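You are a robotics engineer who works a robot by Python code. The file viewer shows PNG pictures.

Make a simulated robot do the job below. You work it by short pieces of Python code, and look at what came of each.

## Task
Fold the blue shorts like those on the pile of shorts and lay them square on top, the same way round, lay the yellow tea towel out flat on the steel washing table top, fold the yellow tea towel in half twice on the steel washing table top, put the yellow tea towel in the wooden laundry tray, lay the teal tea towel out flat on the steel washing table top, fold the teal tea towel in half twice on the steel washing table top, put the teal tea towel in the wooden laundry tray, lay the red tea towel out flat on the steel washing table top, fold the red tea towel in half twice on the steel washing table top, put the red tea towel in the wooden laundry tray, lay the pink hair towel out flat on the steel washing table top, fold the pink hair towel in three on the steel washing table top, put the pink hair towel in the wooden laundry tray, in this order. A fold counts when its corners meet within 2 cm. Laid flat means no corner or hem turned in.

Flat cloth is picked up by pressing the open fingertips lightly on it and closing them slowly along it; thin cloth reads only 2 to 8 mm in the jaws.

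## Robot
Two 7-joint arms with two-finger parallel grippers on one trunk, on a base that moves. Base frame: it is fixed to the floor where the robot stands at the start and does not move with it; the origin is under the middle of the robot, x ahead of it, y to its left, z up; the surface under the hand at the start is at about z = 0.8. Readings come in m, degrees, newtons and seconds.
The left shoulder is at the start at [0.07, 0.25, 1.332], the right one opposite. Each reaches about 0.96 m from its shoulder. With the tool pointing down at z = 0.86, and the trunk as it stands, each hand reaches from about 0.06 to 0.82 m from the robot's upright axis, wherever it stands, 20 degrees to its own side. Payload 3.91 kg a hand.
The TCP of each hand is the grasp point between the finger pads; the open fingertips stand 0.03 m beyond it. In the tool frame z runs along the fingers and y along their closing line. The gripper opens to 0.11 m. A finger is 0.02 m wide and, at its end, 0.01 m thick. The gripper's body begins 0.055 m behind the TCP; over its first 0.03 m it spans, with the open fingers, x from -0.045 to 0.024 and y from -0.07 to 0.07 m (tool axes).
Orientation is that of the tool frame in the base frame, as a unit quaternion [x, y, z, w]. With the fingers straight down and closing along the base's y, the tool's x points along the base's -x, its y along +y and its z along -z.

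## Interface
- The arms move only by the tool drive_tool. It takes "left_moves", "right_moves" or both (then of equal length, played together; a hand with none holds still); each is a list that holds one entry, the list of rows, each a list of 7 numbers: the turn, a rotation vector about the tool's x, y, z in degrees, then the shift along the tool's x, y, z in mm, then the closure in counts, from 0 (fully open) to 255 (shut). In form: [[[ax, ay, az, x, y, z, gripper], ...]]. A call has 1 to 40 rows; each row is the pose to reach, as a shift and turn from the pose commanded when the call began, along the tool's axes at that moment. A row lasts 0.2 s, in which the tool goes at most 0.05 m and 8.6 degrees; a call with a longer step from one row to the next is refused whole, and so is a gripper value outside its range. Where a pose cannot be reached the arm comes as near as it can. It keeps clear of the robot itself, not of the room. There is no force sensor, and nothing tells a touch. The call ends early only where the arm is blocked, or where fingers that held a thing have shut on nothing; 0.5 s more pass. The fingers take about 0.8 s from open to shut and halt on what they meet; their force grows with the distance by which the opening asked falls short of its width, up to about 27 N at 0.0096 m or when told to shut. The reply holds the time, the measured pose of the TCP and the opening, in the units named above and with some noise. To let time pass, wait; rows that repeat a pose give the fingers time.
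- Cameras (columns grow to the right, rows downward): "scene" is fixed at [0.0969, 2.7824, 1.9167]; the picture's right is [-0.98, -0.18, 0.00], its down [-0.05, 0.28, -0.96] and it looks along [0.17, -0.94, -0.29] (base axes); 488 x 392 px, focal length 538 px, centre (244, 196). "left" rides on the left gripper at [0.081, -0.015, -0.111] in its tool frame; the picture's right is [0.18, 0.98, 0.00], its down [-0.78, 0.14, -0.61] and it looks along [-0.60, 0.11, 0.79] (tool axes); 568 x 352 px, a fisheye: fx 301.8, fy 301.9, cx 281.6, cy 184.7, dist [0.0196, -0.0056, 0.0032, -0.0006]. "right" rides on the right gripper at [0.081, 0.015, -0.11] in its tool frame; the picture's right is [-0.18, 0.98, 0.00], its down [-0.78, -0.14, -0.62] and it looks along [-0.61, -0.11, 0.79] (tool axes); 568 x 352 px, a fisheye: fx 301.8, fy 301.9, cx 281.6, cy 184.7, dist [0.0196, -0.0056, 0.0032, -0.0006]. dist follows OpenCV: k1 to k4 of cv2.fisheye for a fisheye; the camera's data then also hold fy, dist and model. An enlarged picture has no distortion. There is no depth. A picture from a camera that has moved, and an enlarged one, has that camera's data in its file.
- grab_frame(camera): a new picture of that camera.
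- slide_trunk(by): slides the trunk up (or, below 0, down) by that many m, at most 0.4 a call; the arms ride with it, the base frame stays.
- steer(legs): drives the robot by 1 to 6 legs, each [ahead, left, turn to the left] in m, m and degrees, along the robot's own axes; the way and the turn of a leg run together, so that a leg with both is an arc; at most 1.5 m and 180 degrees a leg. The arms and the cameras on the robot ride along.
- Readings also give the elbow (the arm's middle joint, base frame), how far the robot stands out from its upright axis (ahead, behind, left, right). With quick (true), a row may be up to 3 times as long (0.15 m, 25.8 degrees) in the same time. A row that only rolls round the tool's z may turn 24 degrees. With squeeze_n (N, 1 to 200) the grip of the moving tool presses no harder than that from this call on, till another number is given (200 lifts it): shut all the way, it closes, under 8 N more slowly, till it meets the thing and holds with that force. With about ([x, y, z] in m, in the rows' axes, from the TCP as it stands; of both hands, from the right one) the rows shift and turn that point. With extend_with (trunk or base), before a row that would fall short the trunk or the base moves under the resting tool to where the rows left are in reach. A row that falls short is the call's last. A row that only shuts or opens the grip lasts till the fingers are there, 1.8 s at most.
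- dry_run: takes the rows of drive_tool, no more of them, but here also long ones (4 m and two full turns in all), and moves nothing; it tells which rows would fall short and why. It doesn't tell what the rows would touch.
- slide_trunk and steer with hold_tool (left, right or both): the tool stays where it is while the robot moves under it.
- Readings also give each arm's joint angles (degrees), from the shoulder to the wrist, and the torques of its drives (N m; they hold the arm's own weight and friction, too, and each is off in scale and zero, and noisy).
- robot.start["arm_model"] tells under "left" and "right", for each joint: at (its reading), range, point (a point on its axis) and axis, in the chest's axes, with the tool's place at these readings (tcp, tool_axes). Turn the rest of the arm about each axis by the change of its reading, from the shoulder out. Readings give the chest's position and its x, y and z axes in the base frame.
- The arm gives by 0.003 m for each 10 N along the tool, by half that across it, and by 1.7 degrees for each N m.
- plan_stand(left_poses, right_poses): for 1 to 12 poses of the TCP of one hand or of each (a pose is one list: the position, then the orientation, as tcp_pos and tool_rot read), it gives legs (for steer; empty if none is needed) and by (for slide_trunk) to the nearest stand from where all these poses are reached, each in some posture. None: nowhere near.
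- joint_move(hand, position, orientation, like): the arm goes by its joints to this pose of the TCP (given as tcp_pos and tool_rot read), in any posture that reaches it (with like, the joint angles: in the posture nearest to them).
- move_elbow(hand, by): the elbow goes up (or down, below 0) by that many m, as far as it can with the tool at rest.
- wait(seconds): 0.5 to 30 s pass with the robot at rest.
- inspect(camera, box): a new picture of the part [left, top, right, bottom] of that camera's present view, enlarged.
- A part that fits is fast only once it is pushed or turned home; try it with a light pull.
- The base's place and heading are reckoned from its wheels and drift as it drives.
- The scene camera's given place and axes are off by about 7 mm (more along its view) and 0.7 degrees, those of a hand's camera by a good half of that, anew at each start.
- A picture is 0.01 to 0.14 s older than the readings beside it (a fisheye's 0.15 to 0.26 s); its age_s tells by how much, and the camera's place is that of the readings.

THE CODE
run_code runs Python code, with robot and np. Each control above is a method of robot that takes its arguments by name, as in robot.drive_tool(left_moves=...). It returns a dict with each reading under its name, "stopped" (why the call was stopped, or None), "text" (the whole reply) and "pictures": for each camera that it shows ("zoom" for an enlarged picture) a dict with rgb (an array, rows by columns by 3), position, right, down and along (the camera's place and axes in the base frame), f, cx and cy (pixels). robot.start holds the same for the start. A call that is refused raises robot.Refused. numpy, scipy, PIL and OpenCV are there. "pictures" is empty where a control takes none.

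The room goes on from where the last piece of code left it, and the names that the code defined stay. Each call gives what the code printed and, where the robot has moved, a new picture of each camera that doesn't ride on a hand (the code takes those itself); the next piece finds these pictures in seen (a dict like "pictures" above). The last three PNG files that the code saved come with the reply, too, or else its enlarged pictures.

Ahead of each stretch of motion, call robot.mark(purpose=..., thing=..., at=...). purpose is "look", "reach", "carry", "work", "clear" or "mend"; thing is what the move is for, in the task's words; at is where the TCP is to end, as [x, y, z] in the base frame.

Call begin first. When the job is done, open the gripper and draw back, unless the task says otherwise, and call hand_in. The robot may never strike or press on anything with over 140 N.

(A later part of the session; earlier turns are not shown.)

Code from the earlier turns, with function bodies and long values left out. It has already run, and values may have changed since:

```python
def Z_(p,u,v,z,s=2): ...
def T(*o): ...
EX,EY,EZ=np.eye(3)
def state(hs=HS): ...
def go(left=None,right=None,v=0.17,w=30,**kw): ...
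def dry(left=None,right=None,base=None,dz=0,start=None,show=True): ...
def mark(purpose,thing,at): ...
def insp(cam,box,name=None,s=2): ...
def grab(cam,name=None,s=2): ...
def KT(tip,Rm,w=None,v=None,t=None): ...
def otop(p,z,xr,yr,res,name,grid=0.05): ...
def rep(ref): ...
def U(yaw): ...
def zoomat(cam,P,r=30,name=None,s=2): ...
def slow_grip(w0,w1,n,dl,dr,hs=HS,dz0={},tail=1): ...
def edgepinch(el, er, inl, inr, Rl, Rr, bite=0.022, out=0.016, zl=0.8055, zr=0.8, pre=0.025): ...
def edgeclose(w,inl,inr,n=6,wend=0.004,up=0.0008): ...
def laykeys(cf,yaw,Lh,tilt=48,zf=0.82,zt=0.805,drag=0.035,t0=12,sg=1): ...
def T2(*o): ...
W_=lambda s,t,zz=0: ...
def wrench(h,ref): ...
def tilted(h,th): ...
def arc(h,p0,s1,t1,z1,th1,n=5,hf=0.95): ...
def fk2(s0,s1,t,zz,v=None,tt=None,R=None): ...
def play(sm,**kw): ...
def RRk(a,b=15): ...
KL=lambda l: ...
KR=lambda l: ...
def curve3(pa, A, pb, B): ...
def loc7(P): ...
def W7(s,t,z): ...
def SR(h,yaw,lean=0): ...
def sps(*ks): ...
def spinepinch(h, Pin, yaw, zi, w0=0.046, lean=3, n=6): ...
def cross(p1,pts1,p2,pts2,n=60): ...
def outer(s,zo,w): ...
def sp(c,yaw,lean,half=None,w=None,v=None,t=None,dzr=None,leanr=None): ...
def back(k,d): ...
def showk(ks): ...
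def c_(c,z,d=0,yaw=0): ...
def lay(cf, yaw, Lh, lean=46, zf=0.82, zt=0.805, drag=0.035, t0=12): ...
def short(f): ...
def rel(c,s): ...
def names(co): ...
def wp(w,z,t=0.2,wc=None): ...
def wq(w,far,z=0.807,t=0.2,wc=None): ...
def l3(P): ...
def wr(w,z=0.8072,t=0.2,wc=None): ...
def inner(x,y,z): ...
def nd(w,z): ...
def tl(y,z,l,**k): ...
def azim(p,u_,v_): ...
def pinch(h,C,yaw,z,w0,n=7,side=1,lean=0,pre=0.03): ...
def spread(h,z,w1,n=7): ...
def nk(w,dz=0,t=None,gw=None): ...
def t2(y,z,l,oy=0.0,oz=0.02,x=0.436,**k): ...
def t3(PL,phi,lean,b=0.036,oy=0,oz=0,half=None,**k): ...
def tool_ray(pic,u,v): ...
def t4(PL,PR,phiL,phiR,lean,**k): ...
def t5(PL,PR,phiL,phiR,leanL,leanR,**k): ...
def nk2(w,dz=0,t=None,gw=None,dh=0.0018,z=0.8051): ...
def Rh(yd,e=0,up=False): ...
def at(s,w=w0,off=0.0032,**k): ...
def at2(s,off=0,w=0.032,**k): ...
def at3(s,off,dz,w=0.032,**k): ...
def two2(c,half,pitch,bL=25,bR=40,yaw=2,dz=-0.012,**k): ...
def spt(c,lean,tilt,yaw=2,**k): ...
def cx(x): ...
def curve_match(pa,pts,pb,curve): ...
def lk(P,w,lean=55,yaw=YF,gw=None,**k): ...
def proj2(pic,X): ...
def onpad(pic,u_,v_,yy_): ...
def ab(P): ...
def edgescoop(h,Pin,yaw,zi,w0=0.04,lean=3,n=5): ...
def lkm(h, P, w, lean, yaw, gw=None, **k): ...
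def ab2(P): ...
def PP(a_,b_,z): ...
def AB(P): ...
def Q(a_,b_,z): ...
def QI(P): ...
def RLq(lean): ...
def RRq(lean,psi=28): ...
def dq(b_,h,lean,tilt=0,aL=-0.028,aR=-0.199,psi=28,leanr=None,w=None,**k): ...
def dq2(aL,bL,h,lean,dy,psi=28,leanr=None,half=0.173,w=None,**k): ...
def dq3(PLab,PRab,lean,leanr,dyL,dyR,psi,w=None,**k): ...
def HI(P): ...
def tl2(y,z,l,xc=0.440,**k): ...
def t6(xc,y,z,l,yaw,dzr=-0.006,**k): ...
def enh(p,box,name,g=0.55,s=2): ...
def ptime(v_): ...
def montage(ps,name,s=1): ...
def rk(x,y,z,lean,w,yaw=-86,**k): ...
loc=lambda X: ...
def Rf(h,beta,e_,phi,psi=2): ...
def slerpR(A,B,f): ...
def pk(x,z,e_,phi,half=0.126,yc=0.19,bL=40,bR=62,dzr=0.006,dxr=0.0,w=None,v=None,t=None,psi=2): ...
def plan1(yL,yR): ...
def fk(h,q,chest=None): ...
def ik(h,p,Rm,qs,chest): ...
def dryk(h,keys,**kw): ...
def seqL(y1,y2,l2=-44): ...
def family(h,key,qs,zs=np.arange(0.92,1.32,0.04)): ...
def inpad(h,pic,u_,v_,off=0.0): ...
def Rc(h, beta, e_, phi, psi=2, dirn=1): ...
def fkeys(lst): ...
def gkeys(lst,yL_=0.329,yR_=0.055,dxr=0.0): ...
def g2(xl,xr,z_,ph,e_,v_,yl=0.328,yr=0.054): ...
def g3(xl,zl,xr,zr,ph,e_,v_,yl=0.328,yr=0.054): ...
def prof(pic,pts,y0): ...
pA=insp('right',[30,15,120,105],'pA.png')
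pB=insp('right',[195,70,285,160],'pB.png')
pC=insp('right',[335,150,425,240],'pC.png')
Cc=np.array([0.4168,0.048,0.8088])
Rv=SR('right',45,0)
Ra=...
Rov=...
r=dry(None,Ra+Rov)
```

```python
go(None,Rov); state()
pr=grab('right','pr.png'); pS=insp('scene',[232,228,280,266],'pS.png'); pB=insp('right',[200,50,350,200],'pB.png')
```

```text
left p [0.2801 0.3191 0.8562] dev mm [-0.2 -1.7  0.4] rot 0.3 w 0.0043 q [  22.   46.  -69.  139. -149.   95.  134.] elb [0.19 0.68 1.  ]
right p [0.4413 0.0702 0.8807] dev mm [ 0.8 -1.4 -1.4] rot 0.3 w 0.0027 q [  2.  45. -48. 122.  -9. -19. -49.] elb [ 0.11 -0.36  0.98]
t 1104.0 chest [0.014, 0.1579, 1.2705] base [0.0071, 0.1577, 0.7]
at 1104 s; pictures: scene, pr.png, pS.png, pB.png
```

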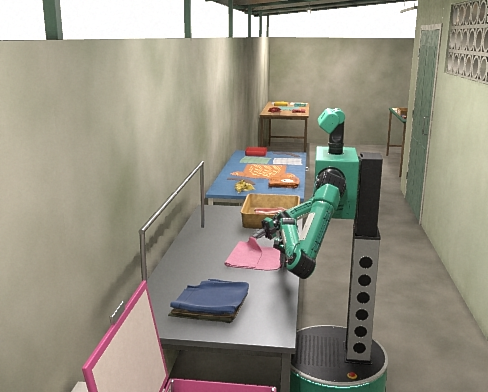

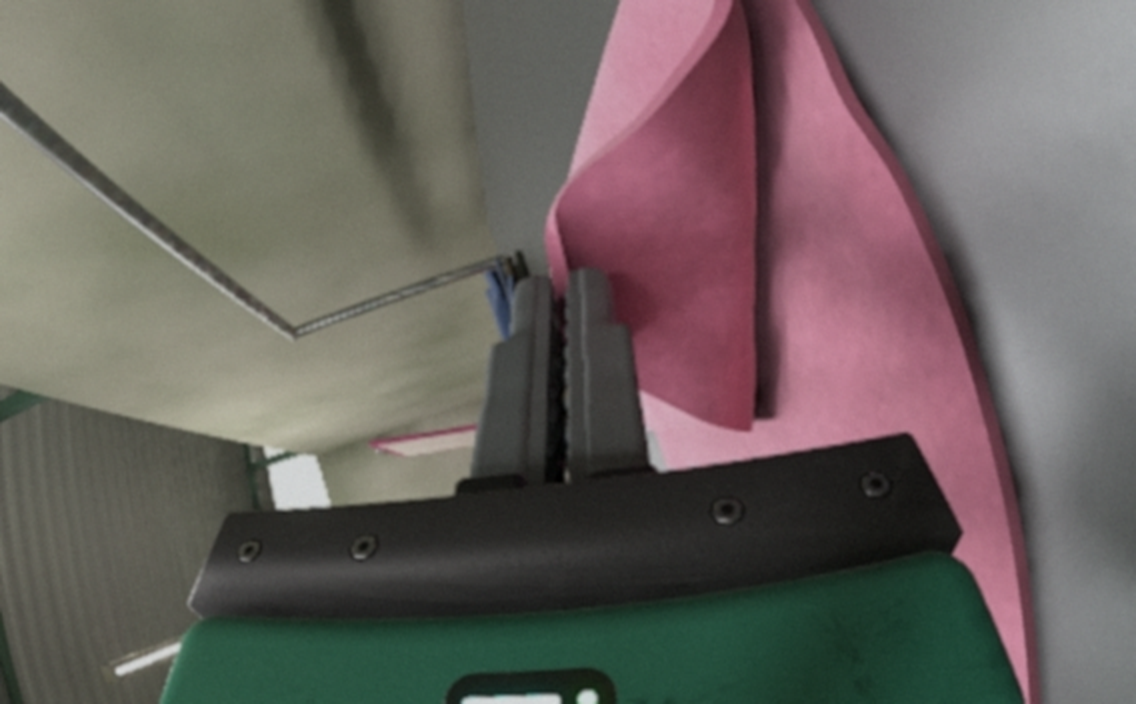

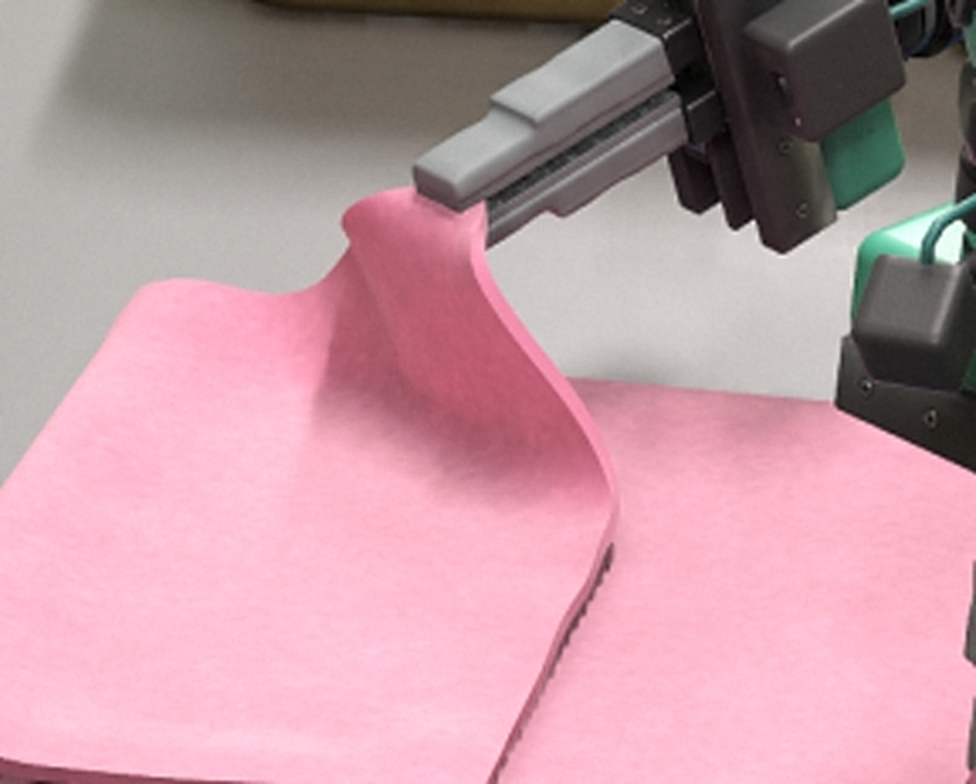

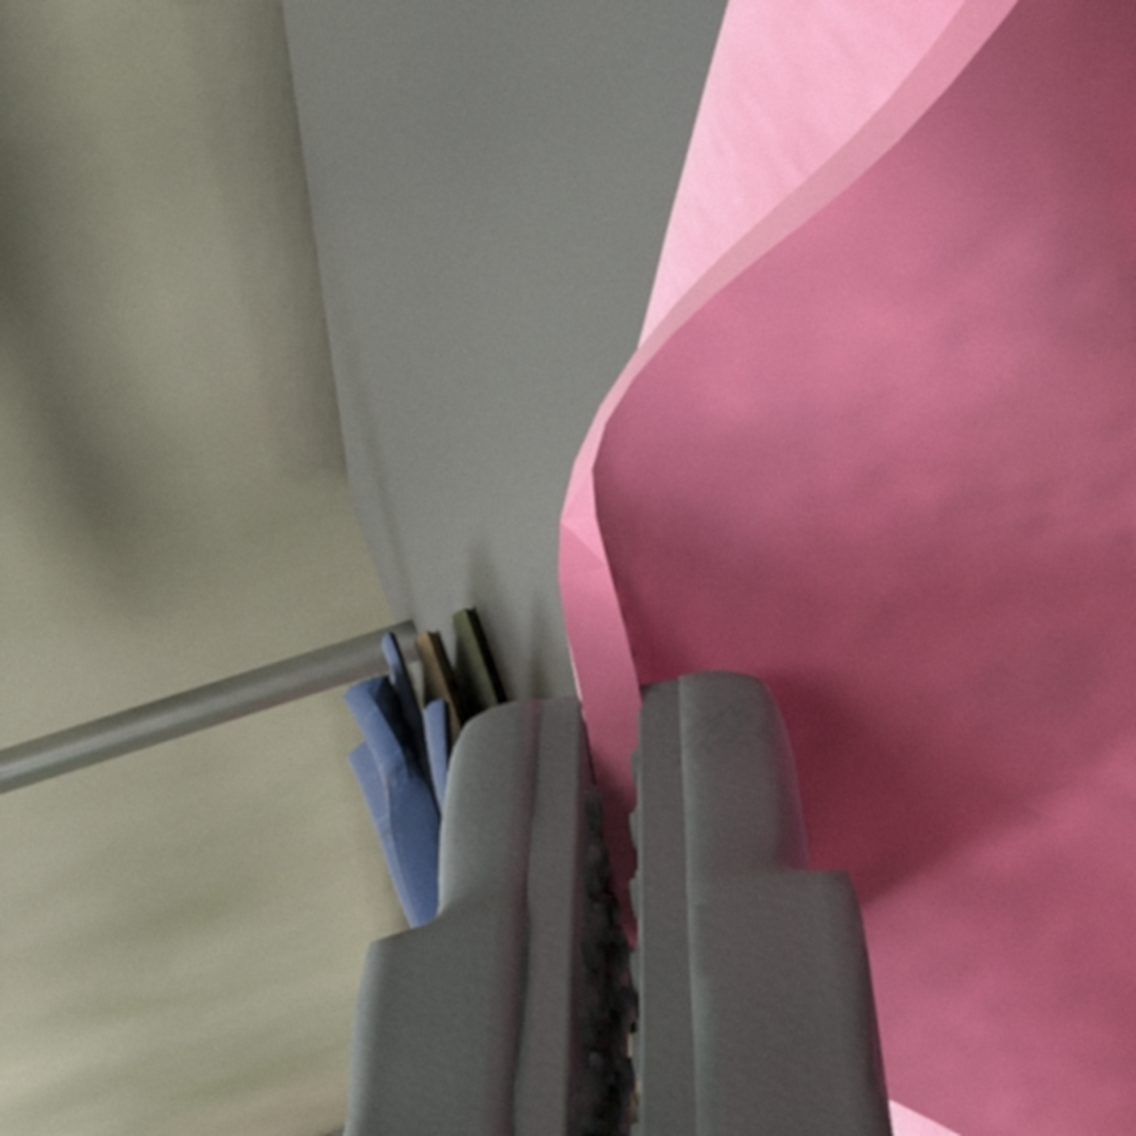

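```python
Ce=np.array([0.4185,0.047,0.817]); Re=SR('right',45,48)
Ra=[KT(Cc+U(45)*0.034+[0,0,0.054],SR('right',45,66),v=0.07),KT(Cc+U(45)*0.012+[0,0,0.030],SR('right',45,56),v=0.07),KT(Ce,Re,v=0.05),KT(Ce,Re,w=0.016,t=0.4),KT(Ce+[0,0,0.001],Re,w=0.02,t=0.2),
    KT(Ce-U(45)*0.022+[0,0,0.006],Re,w=0.02,v=0.06),KT([0.375,0.015,0.85],SR('right',42,25),w=0.035,v=0.12),KT([0.335,0.025,0.865],SR('right',38,5),w=0.05,v=0.12)]
r=dry(None,Ra); print(r['text'][:300])
if 'every row' in r['text']:
    mark('mend','pink hair towel',[0.335,0.025,0.895])
    go(None,Ra); state()
    pr=grab('right','pr.png'); pS=insp('scene',[222,232,282,278],'pS.png'); pB=insp('right',[90,30,230,170],'pB.png')
```

```text
19 rows: every row is in reach
every row is in reach
left p [0.2804 0.3191 0.8561] dev mm [ 0.1 -1.7  0.3] rot 0.3 w 0.0043 q [  22.   46.  -69.  139. -149.   95.  134.] elb [0.19 0.68 1.  ]
right p [0.3337 0.0225 0.8944] dev mm [ 0.8 -0.9 -0.5] rot 0.4 w 0.0503 q [  30.   43.  -66.  137.   42. -100.  -48.] elb [ 0.25 -0.35  1.01]
t 1108.6 chest [0.0147, 0.1583, 1.2707] base [0.0071, 0.1577, 0.7]
at 1109 s; pictures: scene, pr.png, pS.png, pB.png
```

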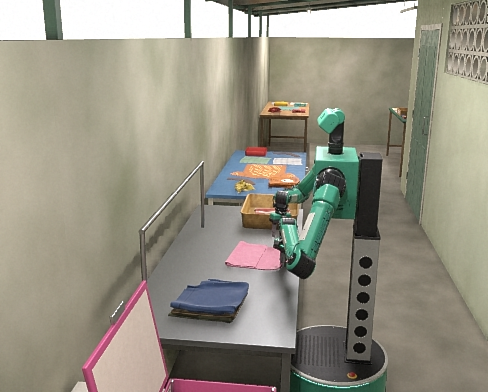

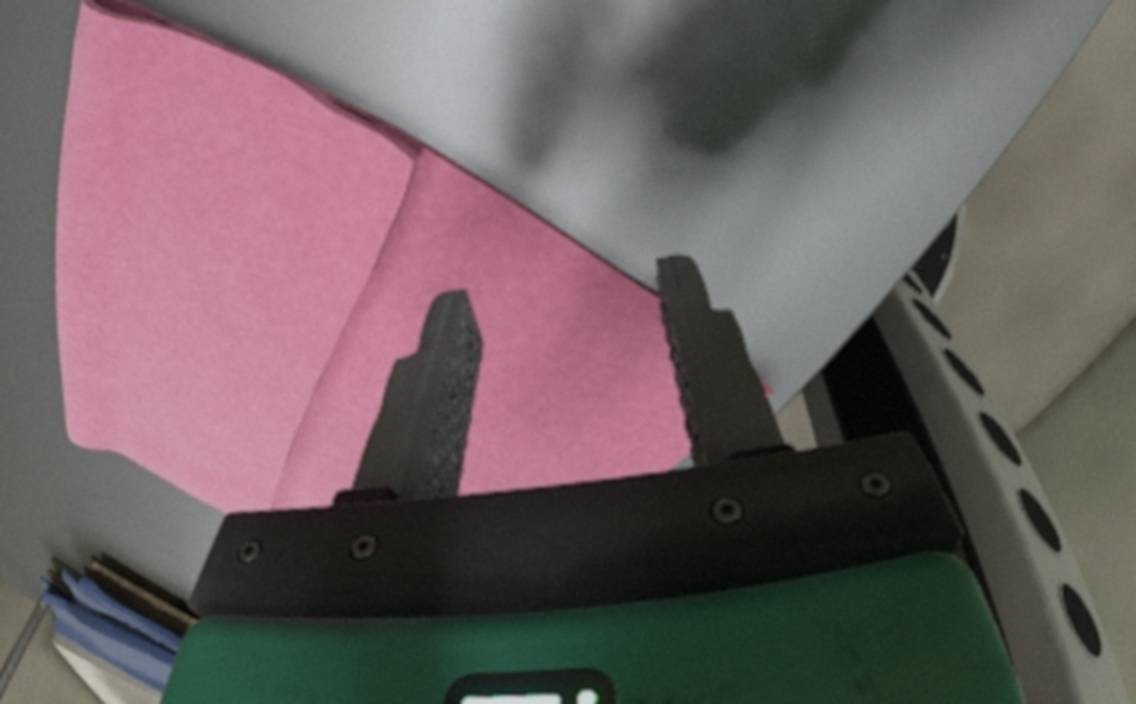

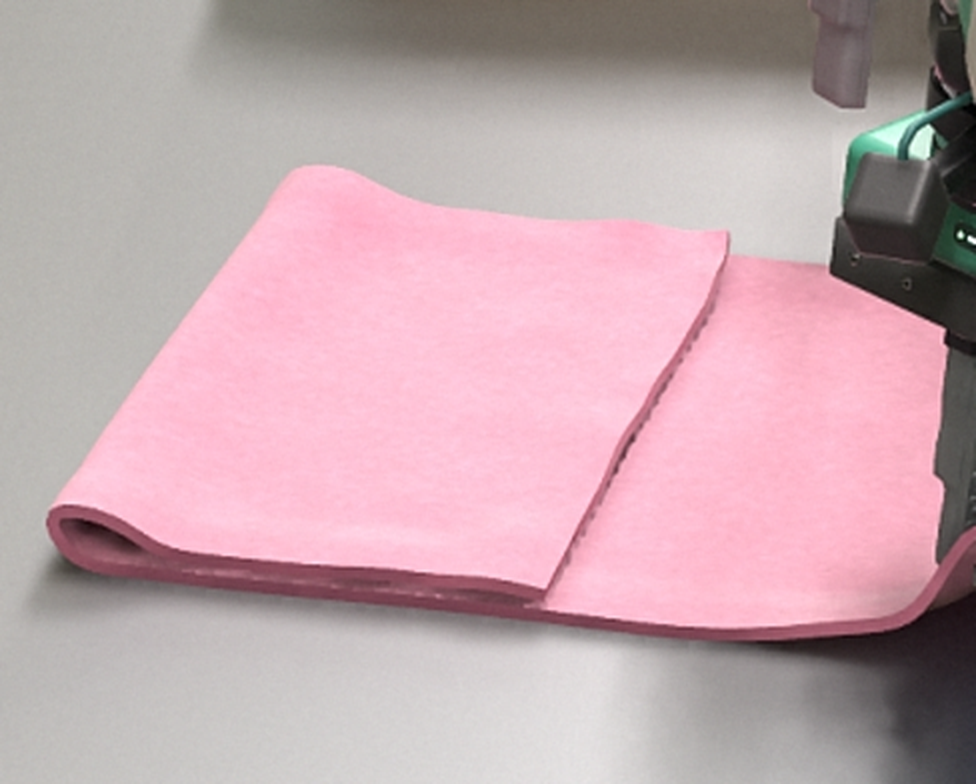

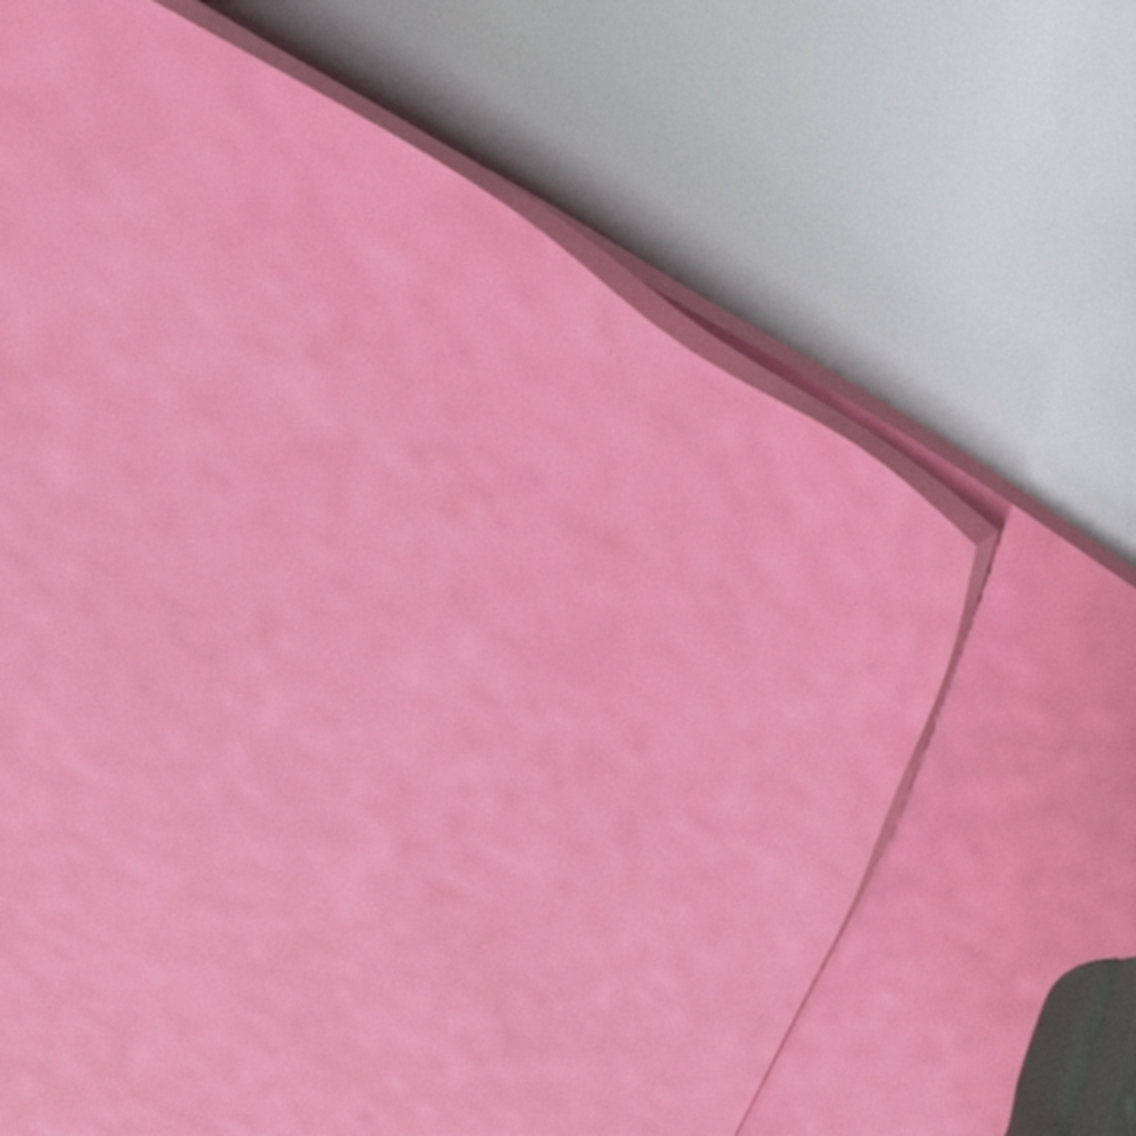

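```python
print('inner corner',Z_(pB,978,546,0.811).round(4),'hem',[Z_(pB,a,b,0.808).round(4) for a,b in [(940,690),(860,895),(738,1130)]])
print('bottom edge',[Z_(pr,a,b,0.804).round(4) for a,b in [(450,166),(560,235),(655,297)]],'near corner',[Z_(pr,771,392,z_).round(4) for z_ in (0.804,0.808,0.812)], Z_(pr,690,457,0.805).round(4), Z_(pr,672,468,0.805).round(4))
print('apex',[Z_(pr,a,b,0.812).round(4) for a,b in [(83,5),(62,150),(55,260),(66,435)]])
pl=grab('left','pl.png')
print('left hem',[Z_(pl,a,b,0.814).round(4) for a,b in [(972,42),(975,150),(970,300),(950,470)]])
otop(pr,0.806,(0.2,0.6),(0.0,0.36),0.0005,'ot.png',0.02)
```

```text
inner corner [0.3983 0.032  0.811 ] hem [array([0.3975, 0.0524, 0.808 ]), array([0.3984, 0.0852, 0.808 ]), array([0.4037, 0.1334, 0.808 ])]
bottom edge [array([0.387 , 0.0308, 0.804 ]), array([0.3397, 0.0363, 0.804 ]), array([0.2954, 0.0411, 0.804 ])] near corner [array([0.2249, 0.055 , 0.804 ]), array([0.2277, 0.0526, 0.808 ]), array([0.2305, 0.0503, 0.812 ])] [0.2323 0.1072 0.805 ] [0.2352 0.1184 0.805 ]
apex [array([0.5565, 0.0234, 0.812 ]), array([0.5623, 0.0933, 0.812 ]), array([0.5698, 0.1611, 0.812 ]), array([0.5847, 0.3253, 0.812 ])]
left hem [array([0.4181, 0.3357, 0.814 ]), array([0.4157, 0.3002, 0.814 ]), array([0.4133, 0.239 , 0.814 ]), array([0.4113, 0.1311, 0.814 ])]
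at 1109 s; pictures: pl.png, ot.png
```

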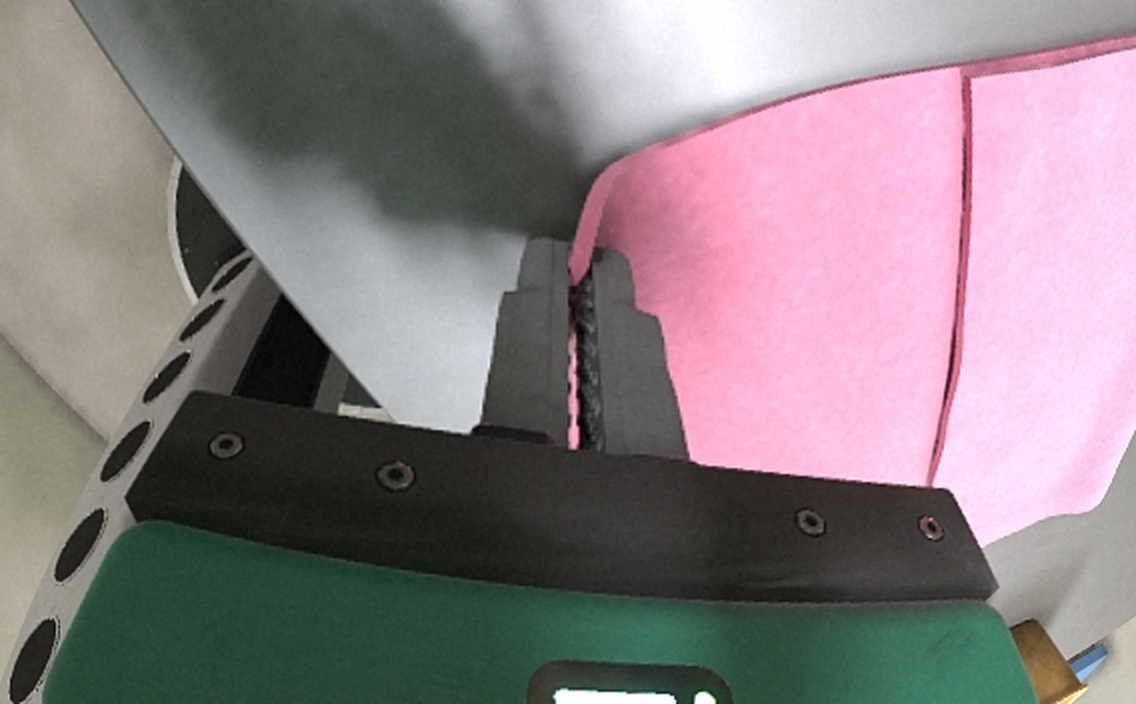

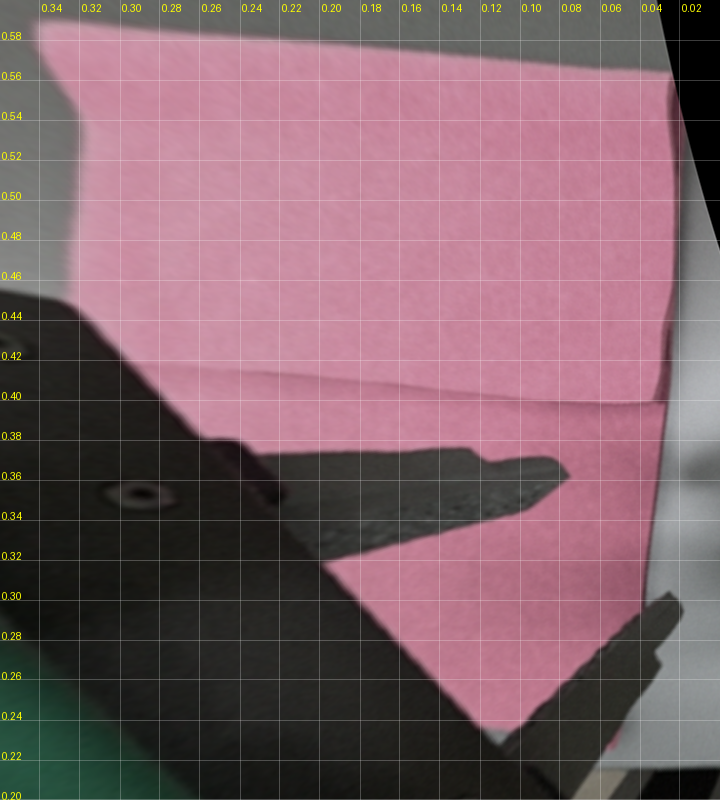

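```python
print('left edge',[Z_(pl,a,b,0.808).round(4) for a,b in [(800,95),(900,73),(962,66),(1130,36)]],[Z_(pl,a,b,0.814).round(4) for a,b in [(972,80),(1130,50)]])
Pin=np.array([0.228,0.051])+0.039*U(40)[:2]
ks,cl=spinepinch('right',Pin,32,0.801,w0=0.05,lean=3,n=7)
k0=KT([Pin[0]-0.025*U(32)[0],Pin[1]-0.025*U(32)[1],0.832],SR('right',32,3),w=0.05,v=0.12)
r=dry(None,[k0]+ks+cl); print(r['text'][:300])
if 'every row' in r['text']:
    mark('reach','pink hair towel',[Pin[0],Pin[1],0.832])
    go(None,[k0]); state()
    pr=grab('right','pr.png'); pB=insp('right',[210,70,360,220],'pB.png')
```

```text
left edge [array([0.36  , 0.3335, 0.808 ]), array([0.3938, 0.3303, 0.808 ]), array([0.4178, 0.3266, 0.808 ]), array([0.5067, 0.3207, 0.808 ])] [array([0.4165, 0.3239, 0.814 ]), array([0.4985, 0.3182, 0.814 ])]
21 rows: every row is in reach
every row is in reach
left p [0.2803 0.3192 0.8561] dev mm [-0.  -1.6  0.3] rot 0.3 w 0.0043 q [  22.   46.  -69.  139. -148.   95.  134.] elb [0.19 0.68 1.  ]
right p [0.2363 0.0608 0.8608] dev mm [ 1.  -1.2 -1.2] rot 0.3 w 0.0503 q [  20.   36.  -75.  140.   27. -106.  -35.] elb [ 0.21 -0.31  0.96]
t 1110.1 chest [0.0142, 0.1582, 1.2702] base [0.0071, 0.1577, 0.7]
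at 1110 s; pictures: scene, pr.png, pB.png
```

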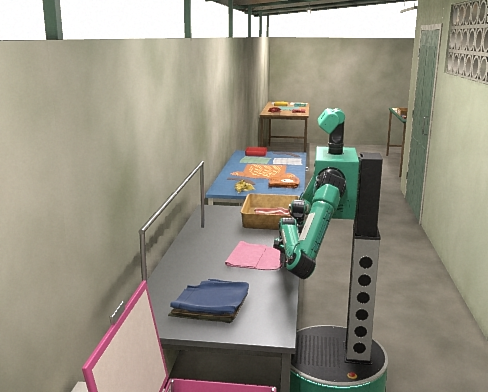

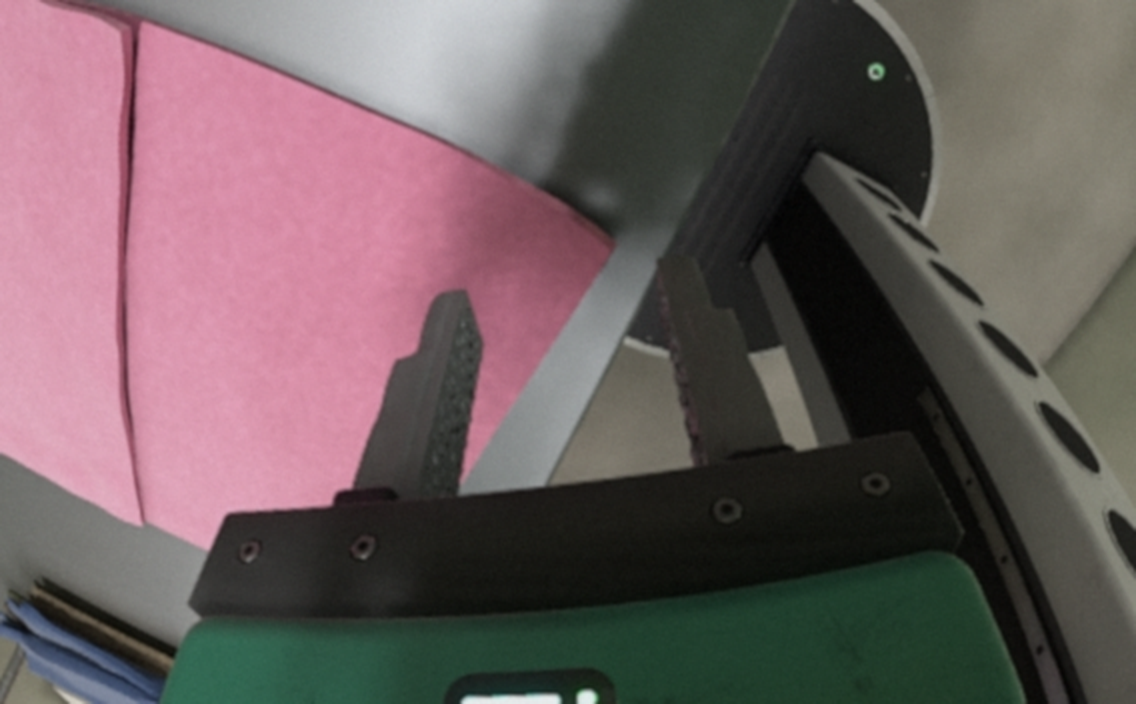

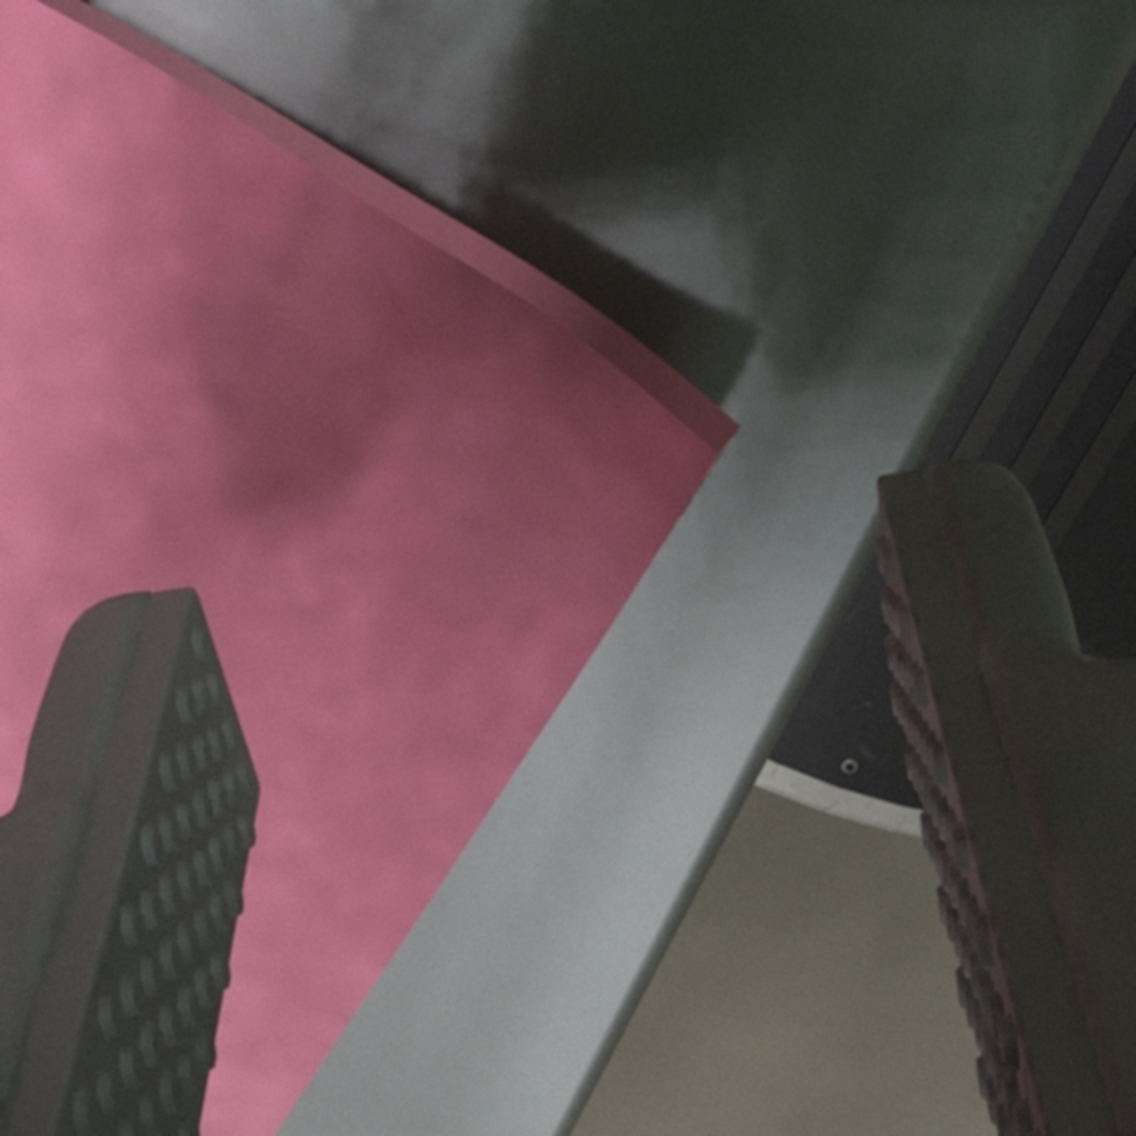

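```python
print([Z_(pB,717,456,z_).round(4) for z_ in (0.808,0.812)],[Z_(pB,a,b,0.804).round(4) for a,b in [(40,0),(300,155),(400,960),(280,1130)]],'table edge',[Z_(pB,a,b,0.80).round(4) for a,b in [(940,400),(760,780)]])
c_=Z_(pB,717,456,0.811)
Pin=c_[:2]+0.037*U(38)[:2]; print(Pin)
ks,cl=spinepinch('right',Pin,32,0.801,w0=0.046,lean=1.5,n=7)
r=dry(None,ks[1:]+cl); print(r['text'][:300])
if 'every row' in r['text'] and np.linalg.norm(c_[:2]-[0.229,0.051])<0.008:
    go(None,ks[1:]+cl); state()
    pr=grab('right','pr.png'); pB=insp('right',[210,70,360,220],'pB.png')
```

```text
[array([0.2283, 0.0536, 0.808 ]), array([0.2292, 0.0517, 0.812 ])] [array([0.2913, 0.0407, 0.804 ]), array([0.269 , 0.0444, 0.804 ]), array([0.2334, 0.1218, 0.804 ]), array([0.2374, 0.1514, 0.804 ])] table edge [array([0.211 , 0.0448, 0.8   ]), array([0.2077, 0.088 , 0.8   ])]
[0.2581 0.075 ]
14 rows: every row is in reach
every row is in reach
left p [0.2803 0.3193 0.856 ] dev mm [-0.  -1.5  0.2] rot 0.3 w 0.0043 q [  22.   46.  -69.  139. -148.   95.  134.] elb [0.19 0.68 1.  ]
right p [0.2561 0.0723 0.8323] dev mm [ 0.7 -0.9  0. ] rot 0.3 w 0.0031 q [  21.   34.  -75.  134.   28. -102.  -38.] elb [ 0.22 -0.3   0.95]
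t 1113.0 chest [0.0143, 0.1584, 1.2698] base [0.0071, 0.1577, 0.7]
at 1113 s; pictures: scene, pr.png, pB.png
```

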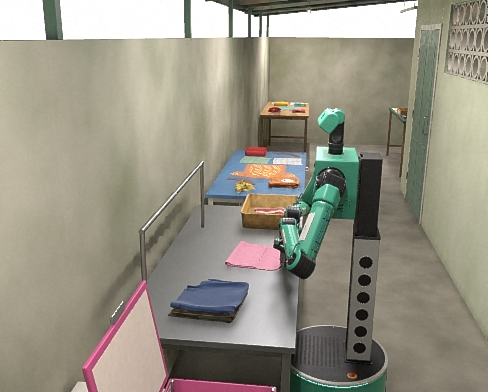

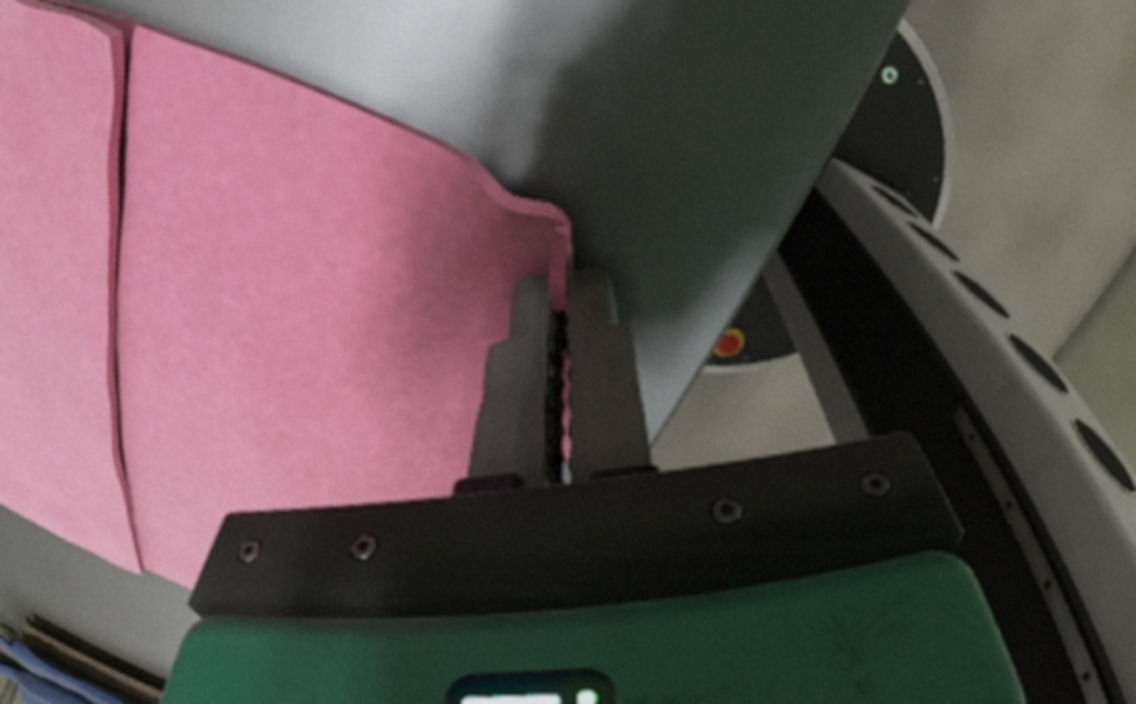

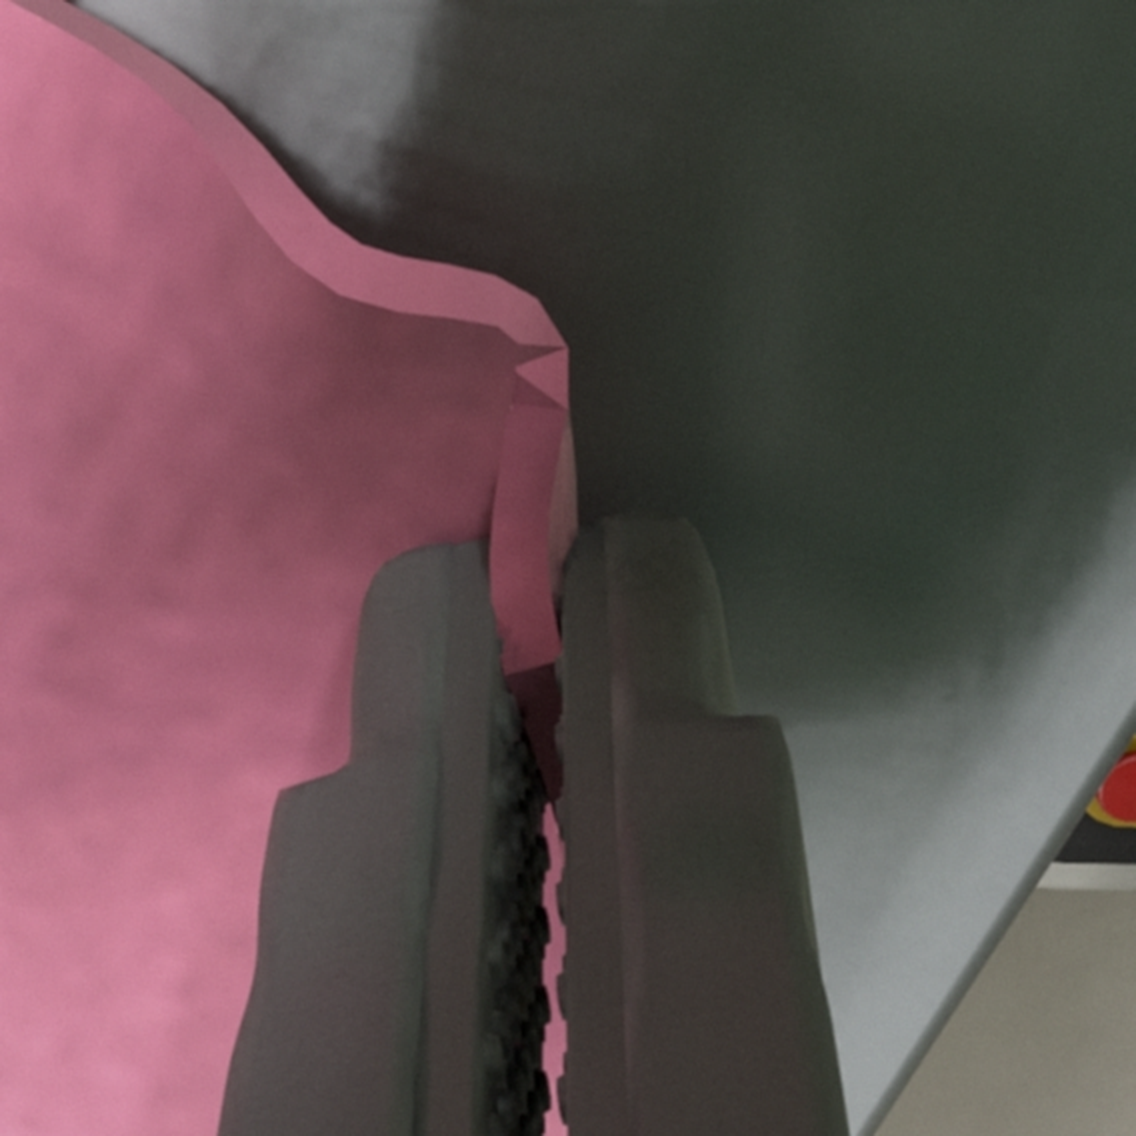

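```python
PSI=-4.6; exx=U(PSI); eyy=U(PSI+90)
N8L=np.array([0.413,0.3145,0.8058]); N8R=np.array([0.392,0.049,0.7998])
def g4(xl,hl,xr,hr,ph,e_,v_,ins=0.0):
    return (KT(N8L+exx*xl+EZ*hl-eyy*ins,Rc('left',35,e_,ph,psi=PSI,dirn=-1),v=v_),KT(N8R+exx*xr+EZ*hr+eyy*ins,Rc('right',35,e_,ph,psi=PSI,dirn=-1),v=v_))
def arc4(th,Rl,Rr_,ph,e_,v_,ins=0.0):
    c,s=np.cos(np.radians(th)),np.sin(np.radians(th))
    return g4(Rl*c,Rl*s+0.003,Rr_*c,Rr_*s+0.003,ph,e_,v_,ins)
La,Ra=sps(g4(-0.128,0.034,-0.139,0.028,3,78,0.06,0.005),arc4(150,0.136,0.148,18,60,0.1,0.003),arc4(122,0.137,0.150,50,30,0.12,0.001),arc4(92,0.137,0.150,88,4,0.12),arc4(70,0.136,0.148,115,-12,0.12),arc4(50,0.135,0.147,138,-25,0.1))
print([np.round(k['p'],3) if isinstance(k,dict) and 'p' in k else k for k in La][:1])
r=dry(La,Ra); print(r['text'][:300])
if 'every row' in r['text']:
    mark('work','pink hair towel',[0.50,0.04,0.93])
    go(La,Ra); state()
    pr=grab('right','pr.png'); pl=grab('left','pl.png'); ps=insp('scene',[219,234,263,278],'ps.png')
```

```text
[array([0.282, 0.324, 0.869])]
18 rows: right hand would fall short: row 4, 5, 6, 7, 8, 9 (row 4: joint 4 at its end (1 is at the shoulder); short by 0.005 m and 1.0 degrees; another posture of the arm reaches the last pose; with extend_with the robot looks for a place from which the rows are in reach)
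right hand would fall short: row 4, 5, 6, 7, 8, 9 (row 4: joint 4 at its end (1 is at the shoulder); short by 0.005 m and 1.0 degrees; another posture of the arm reaches the last pose; with extend_with the robot looks for a place from which the rows are in reach)
at 1113 s; pictures: scene
```

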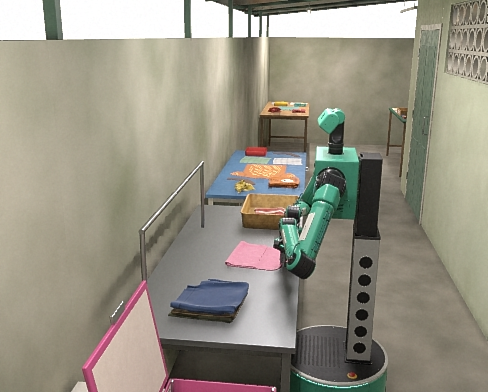

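```python
for Rr1,Rr2,e1,e2,e3 in [(0.14,0.142,68,42,10),(0.132,0.135,72,48,14),(0.125,0.128,75,50,16)]:
    La,Ra=sps(g4(-0.127,0.030,-0.132,0.022,3,84,0.06,0.005),arc4(150,min(0.134,Rr1),Rr1,18,e1,0.1,0.003),arc4(122,min(0.135,Rr2),Rr2,50,e2,0.12,0.001),arc4(92,0.137,0.148,88,e3,0.12),arc4(70,0.136,0.148,115,-8,0.12),arc4(50,0.135,0.147,138,-25,0.1))
    r=dry(La,Ra); print(Rr1,Rr2,r['text'][:200])
    if 'every row' in r['text']: break
```

```text
17 rows: every row is in reach
0.14 0.142 every row is in reach
at 1113 s; pictures: scene
```

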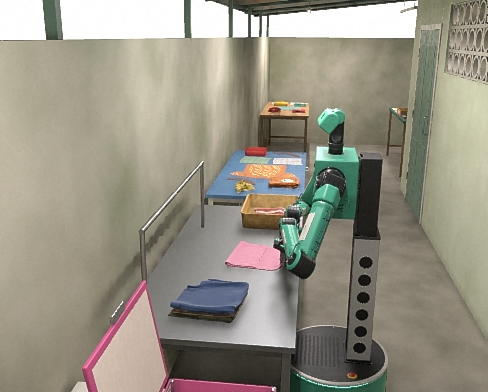

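```python
mark('work','pink hair towel',[0.50,0.04,0.93])
go(La,Ra); state()
pr=grab('right','pr.png'); pl=grab('left','pl.png'); ps=insp('scene',[219,234,263,278],'ps.png')
```

```text
left p [0.5084 0.3202 0.9371] dev mm [-0.4 -2.3  0.6] rot 0.4 w 0.0043 q [ 42.  38. -50.  99. -90.  92. 153.] elb [0.3  0.65 1.04]
right p [0.4933 0.0246 0.9384] dev mm [ 0.4 -0.6 -1.3] rot 0.6 w 0.0027 q [ 33.  39. -41. 107.  84. -89. -15.] elb [ 0.28 -0.33  1.01]
t 1116.9 chest [0.0166, 0.1579, 1.2709] base [0.0071, 0.1577, 0.7]
at 1117 s; pictures: scene, pr.png, pl.png, ps.png
```

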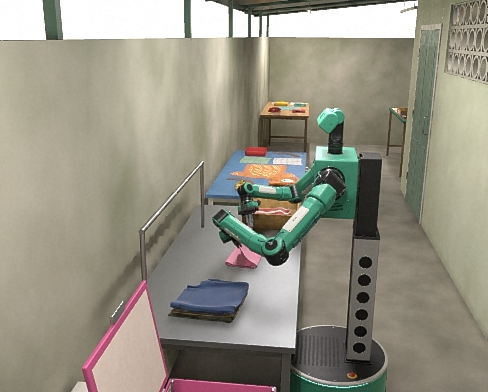

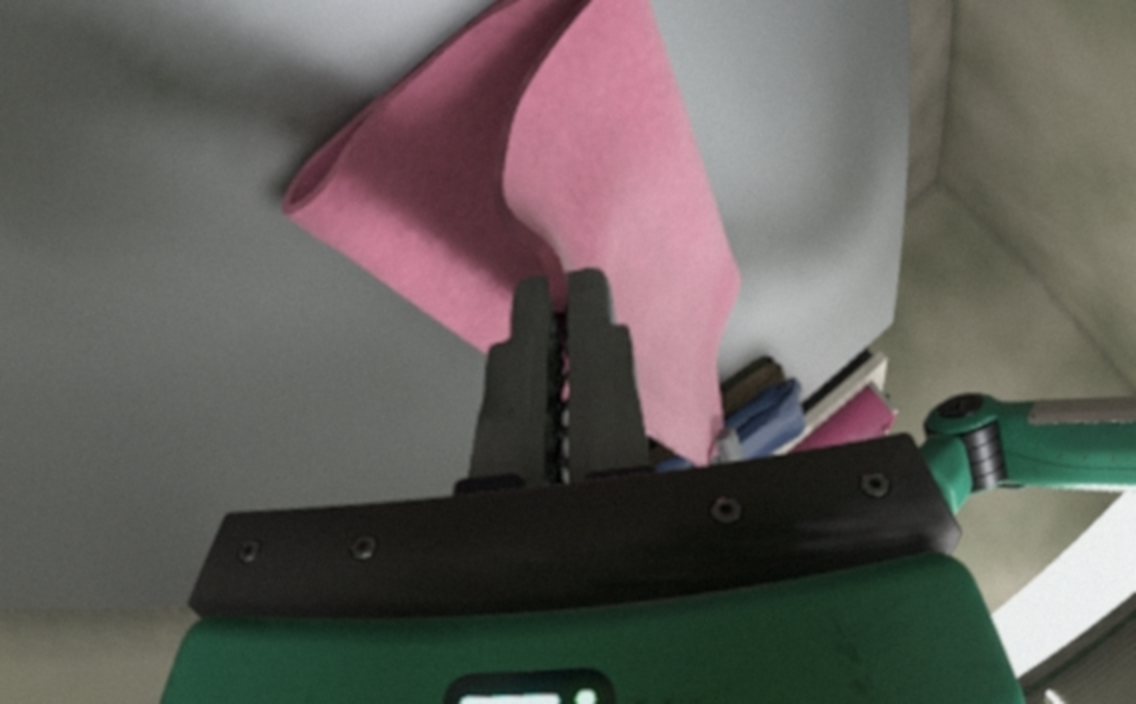

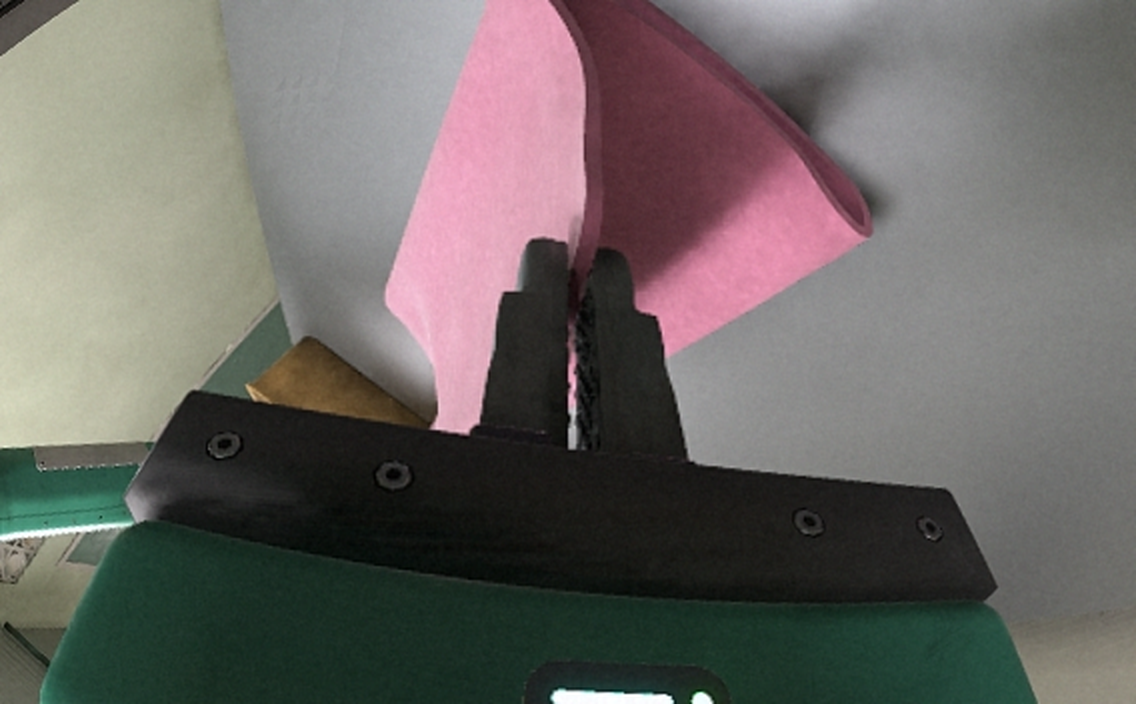

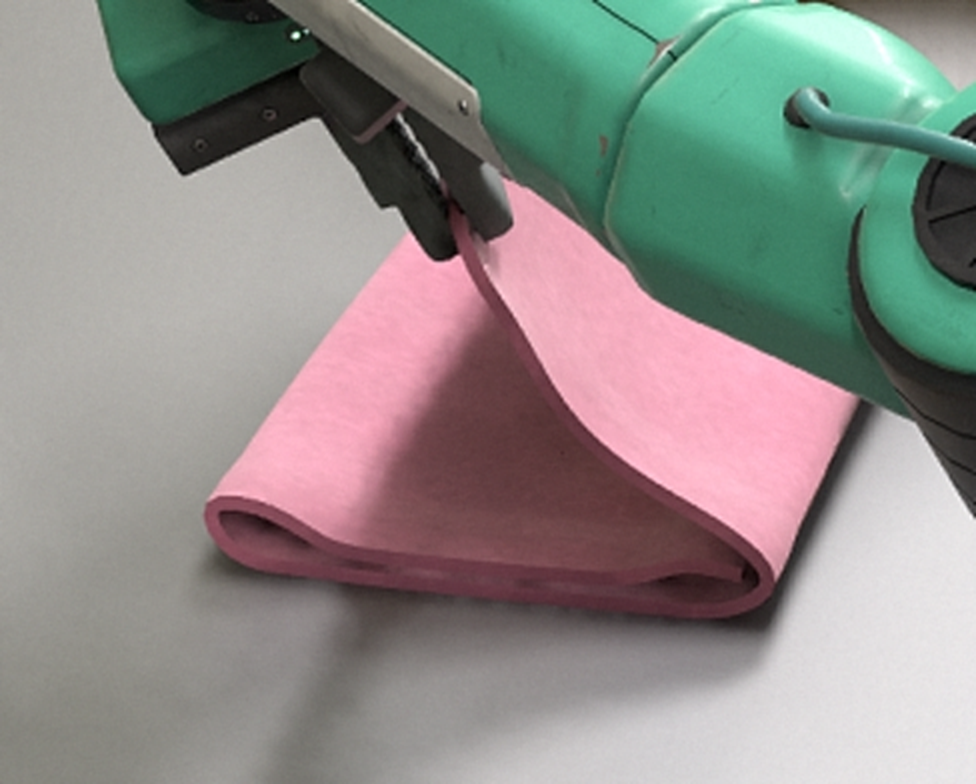

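```python
pz=insp('right',[230,0,370,8],'pz.png')
pz2=insp('right',[130,0,370,110],'pz2.png')
```

```text
at 1117 s; pictures: pz.png, pz2.png
```

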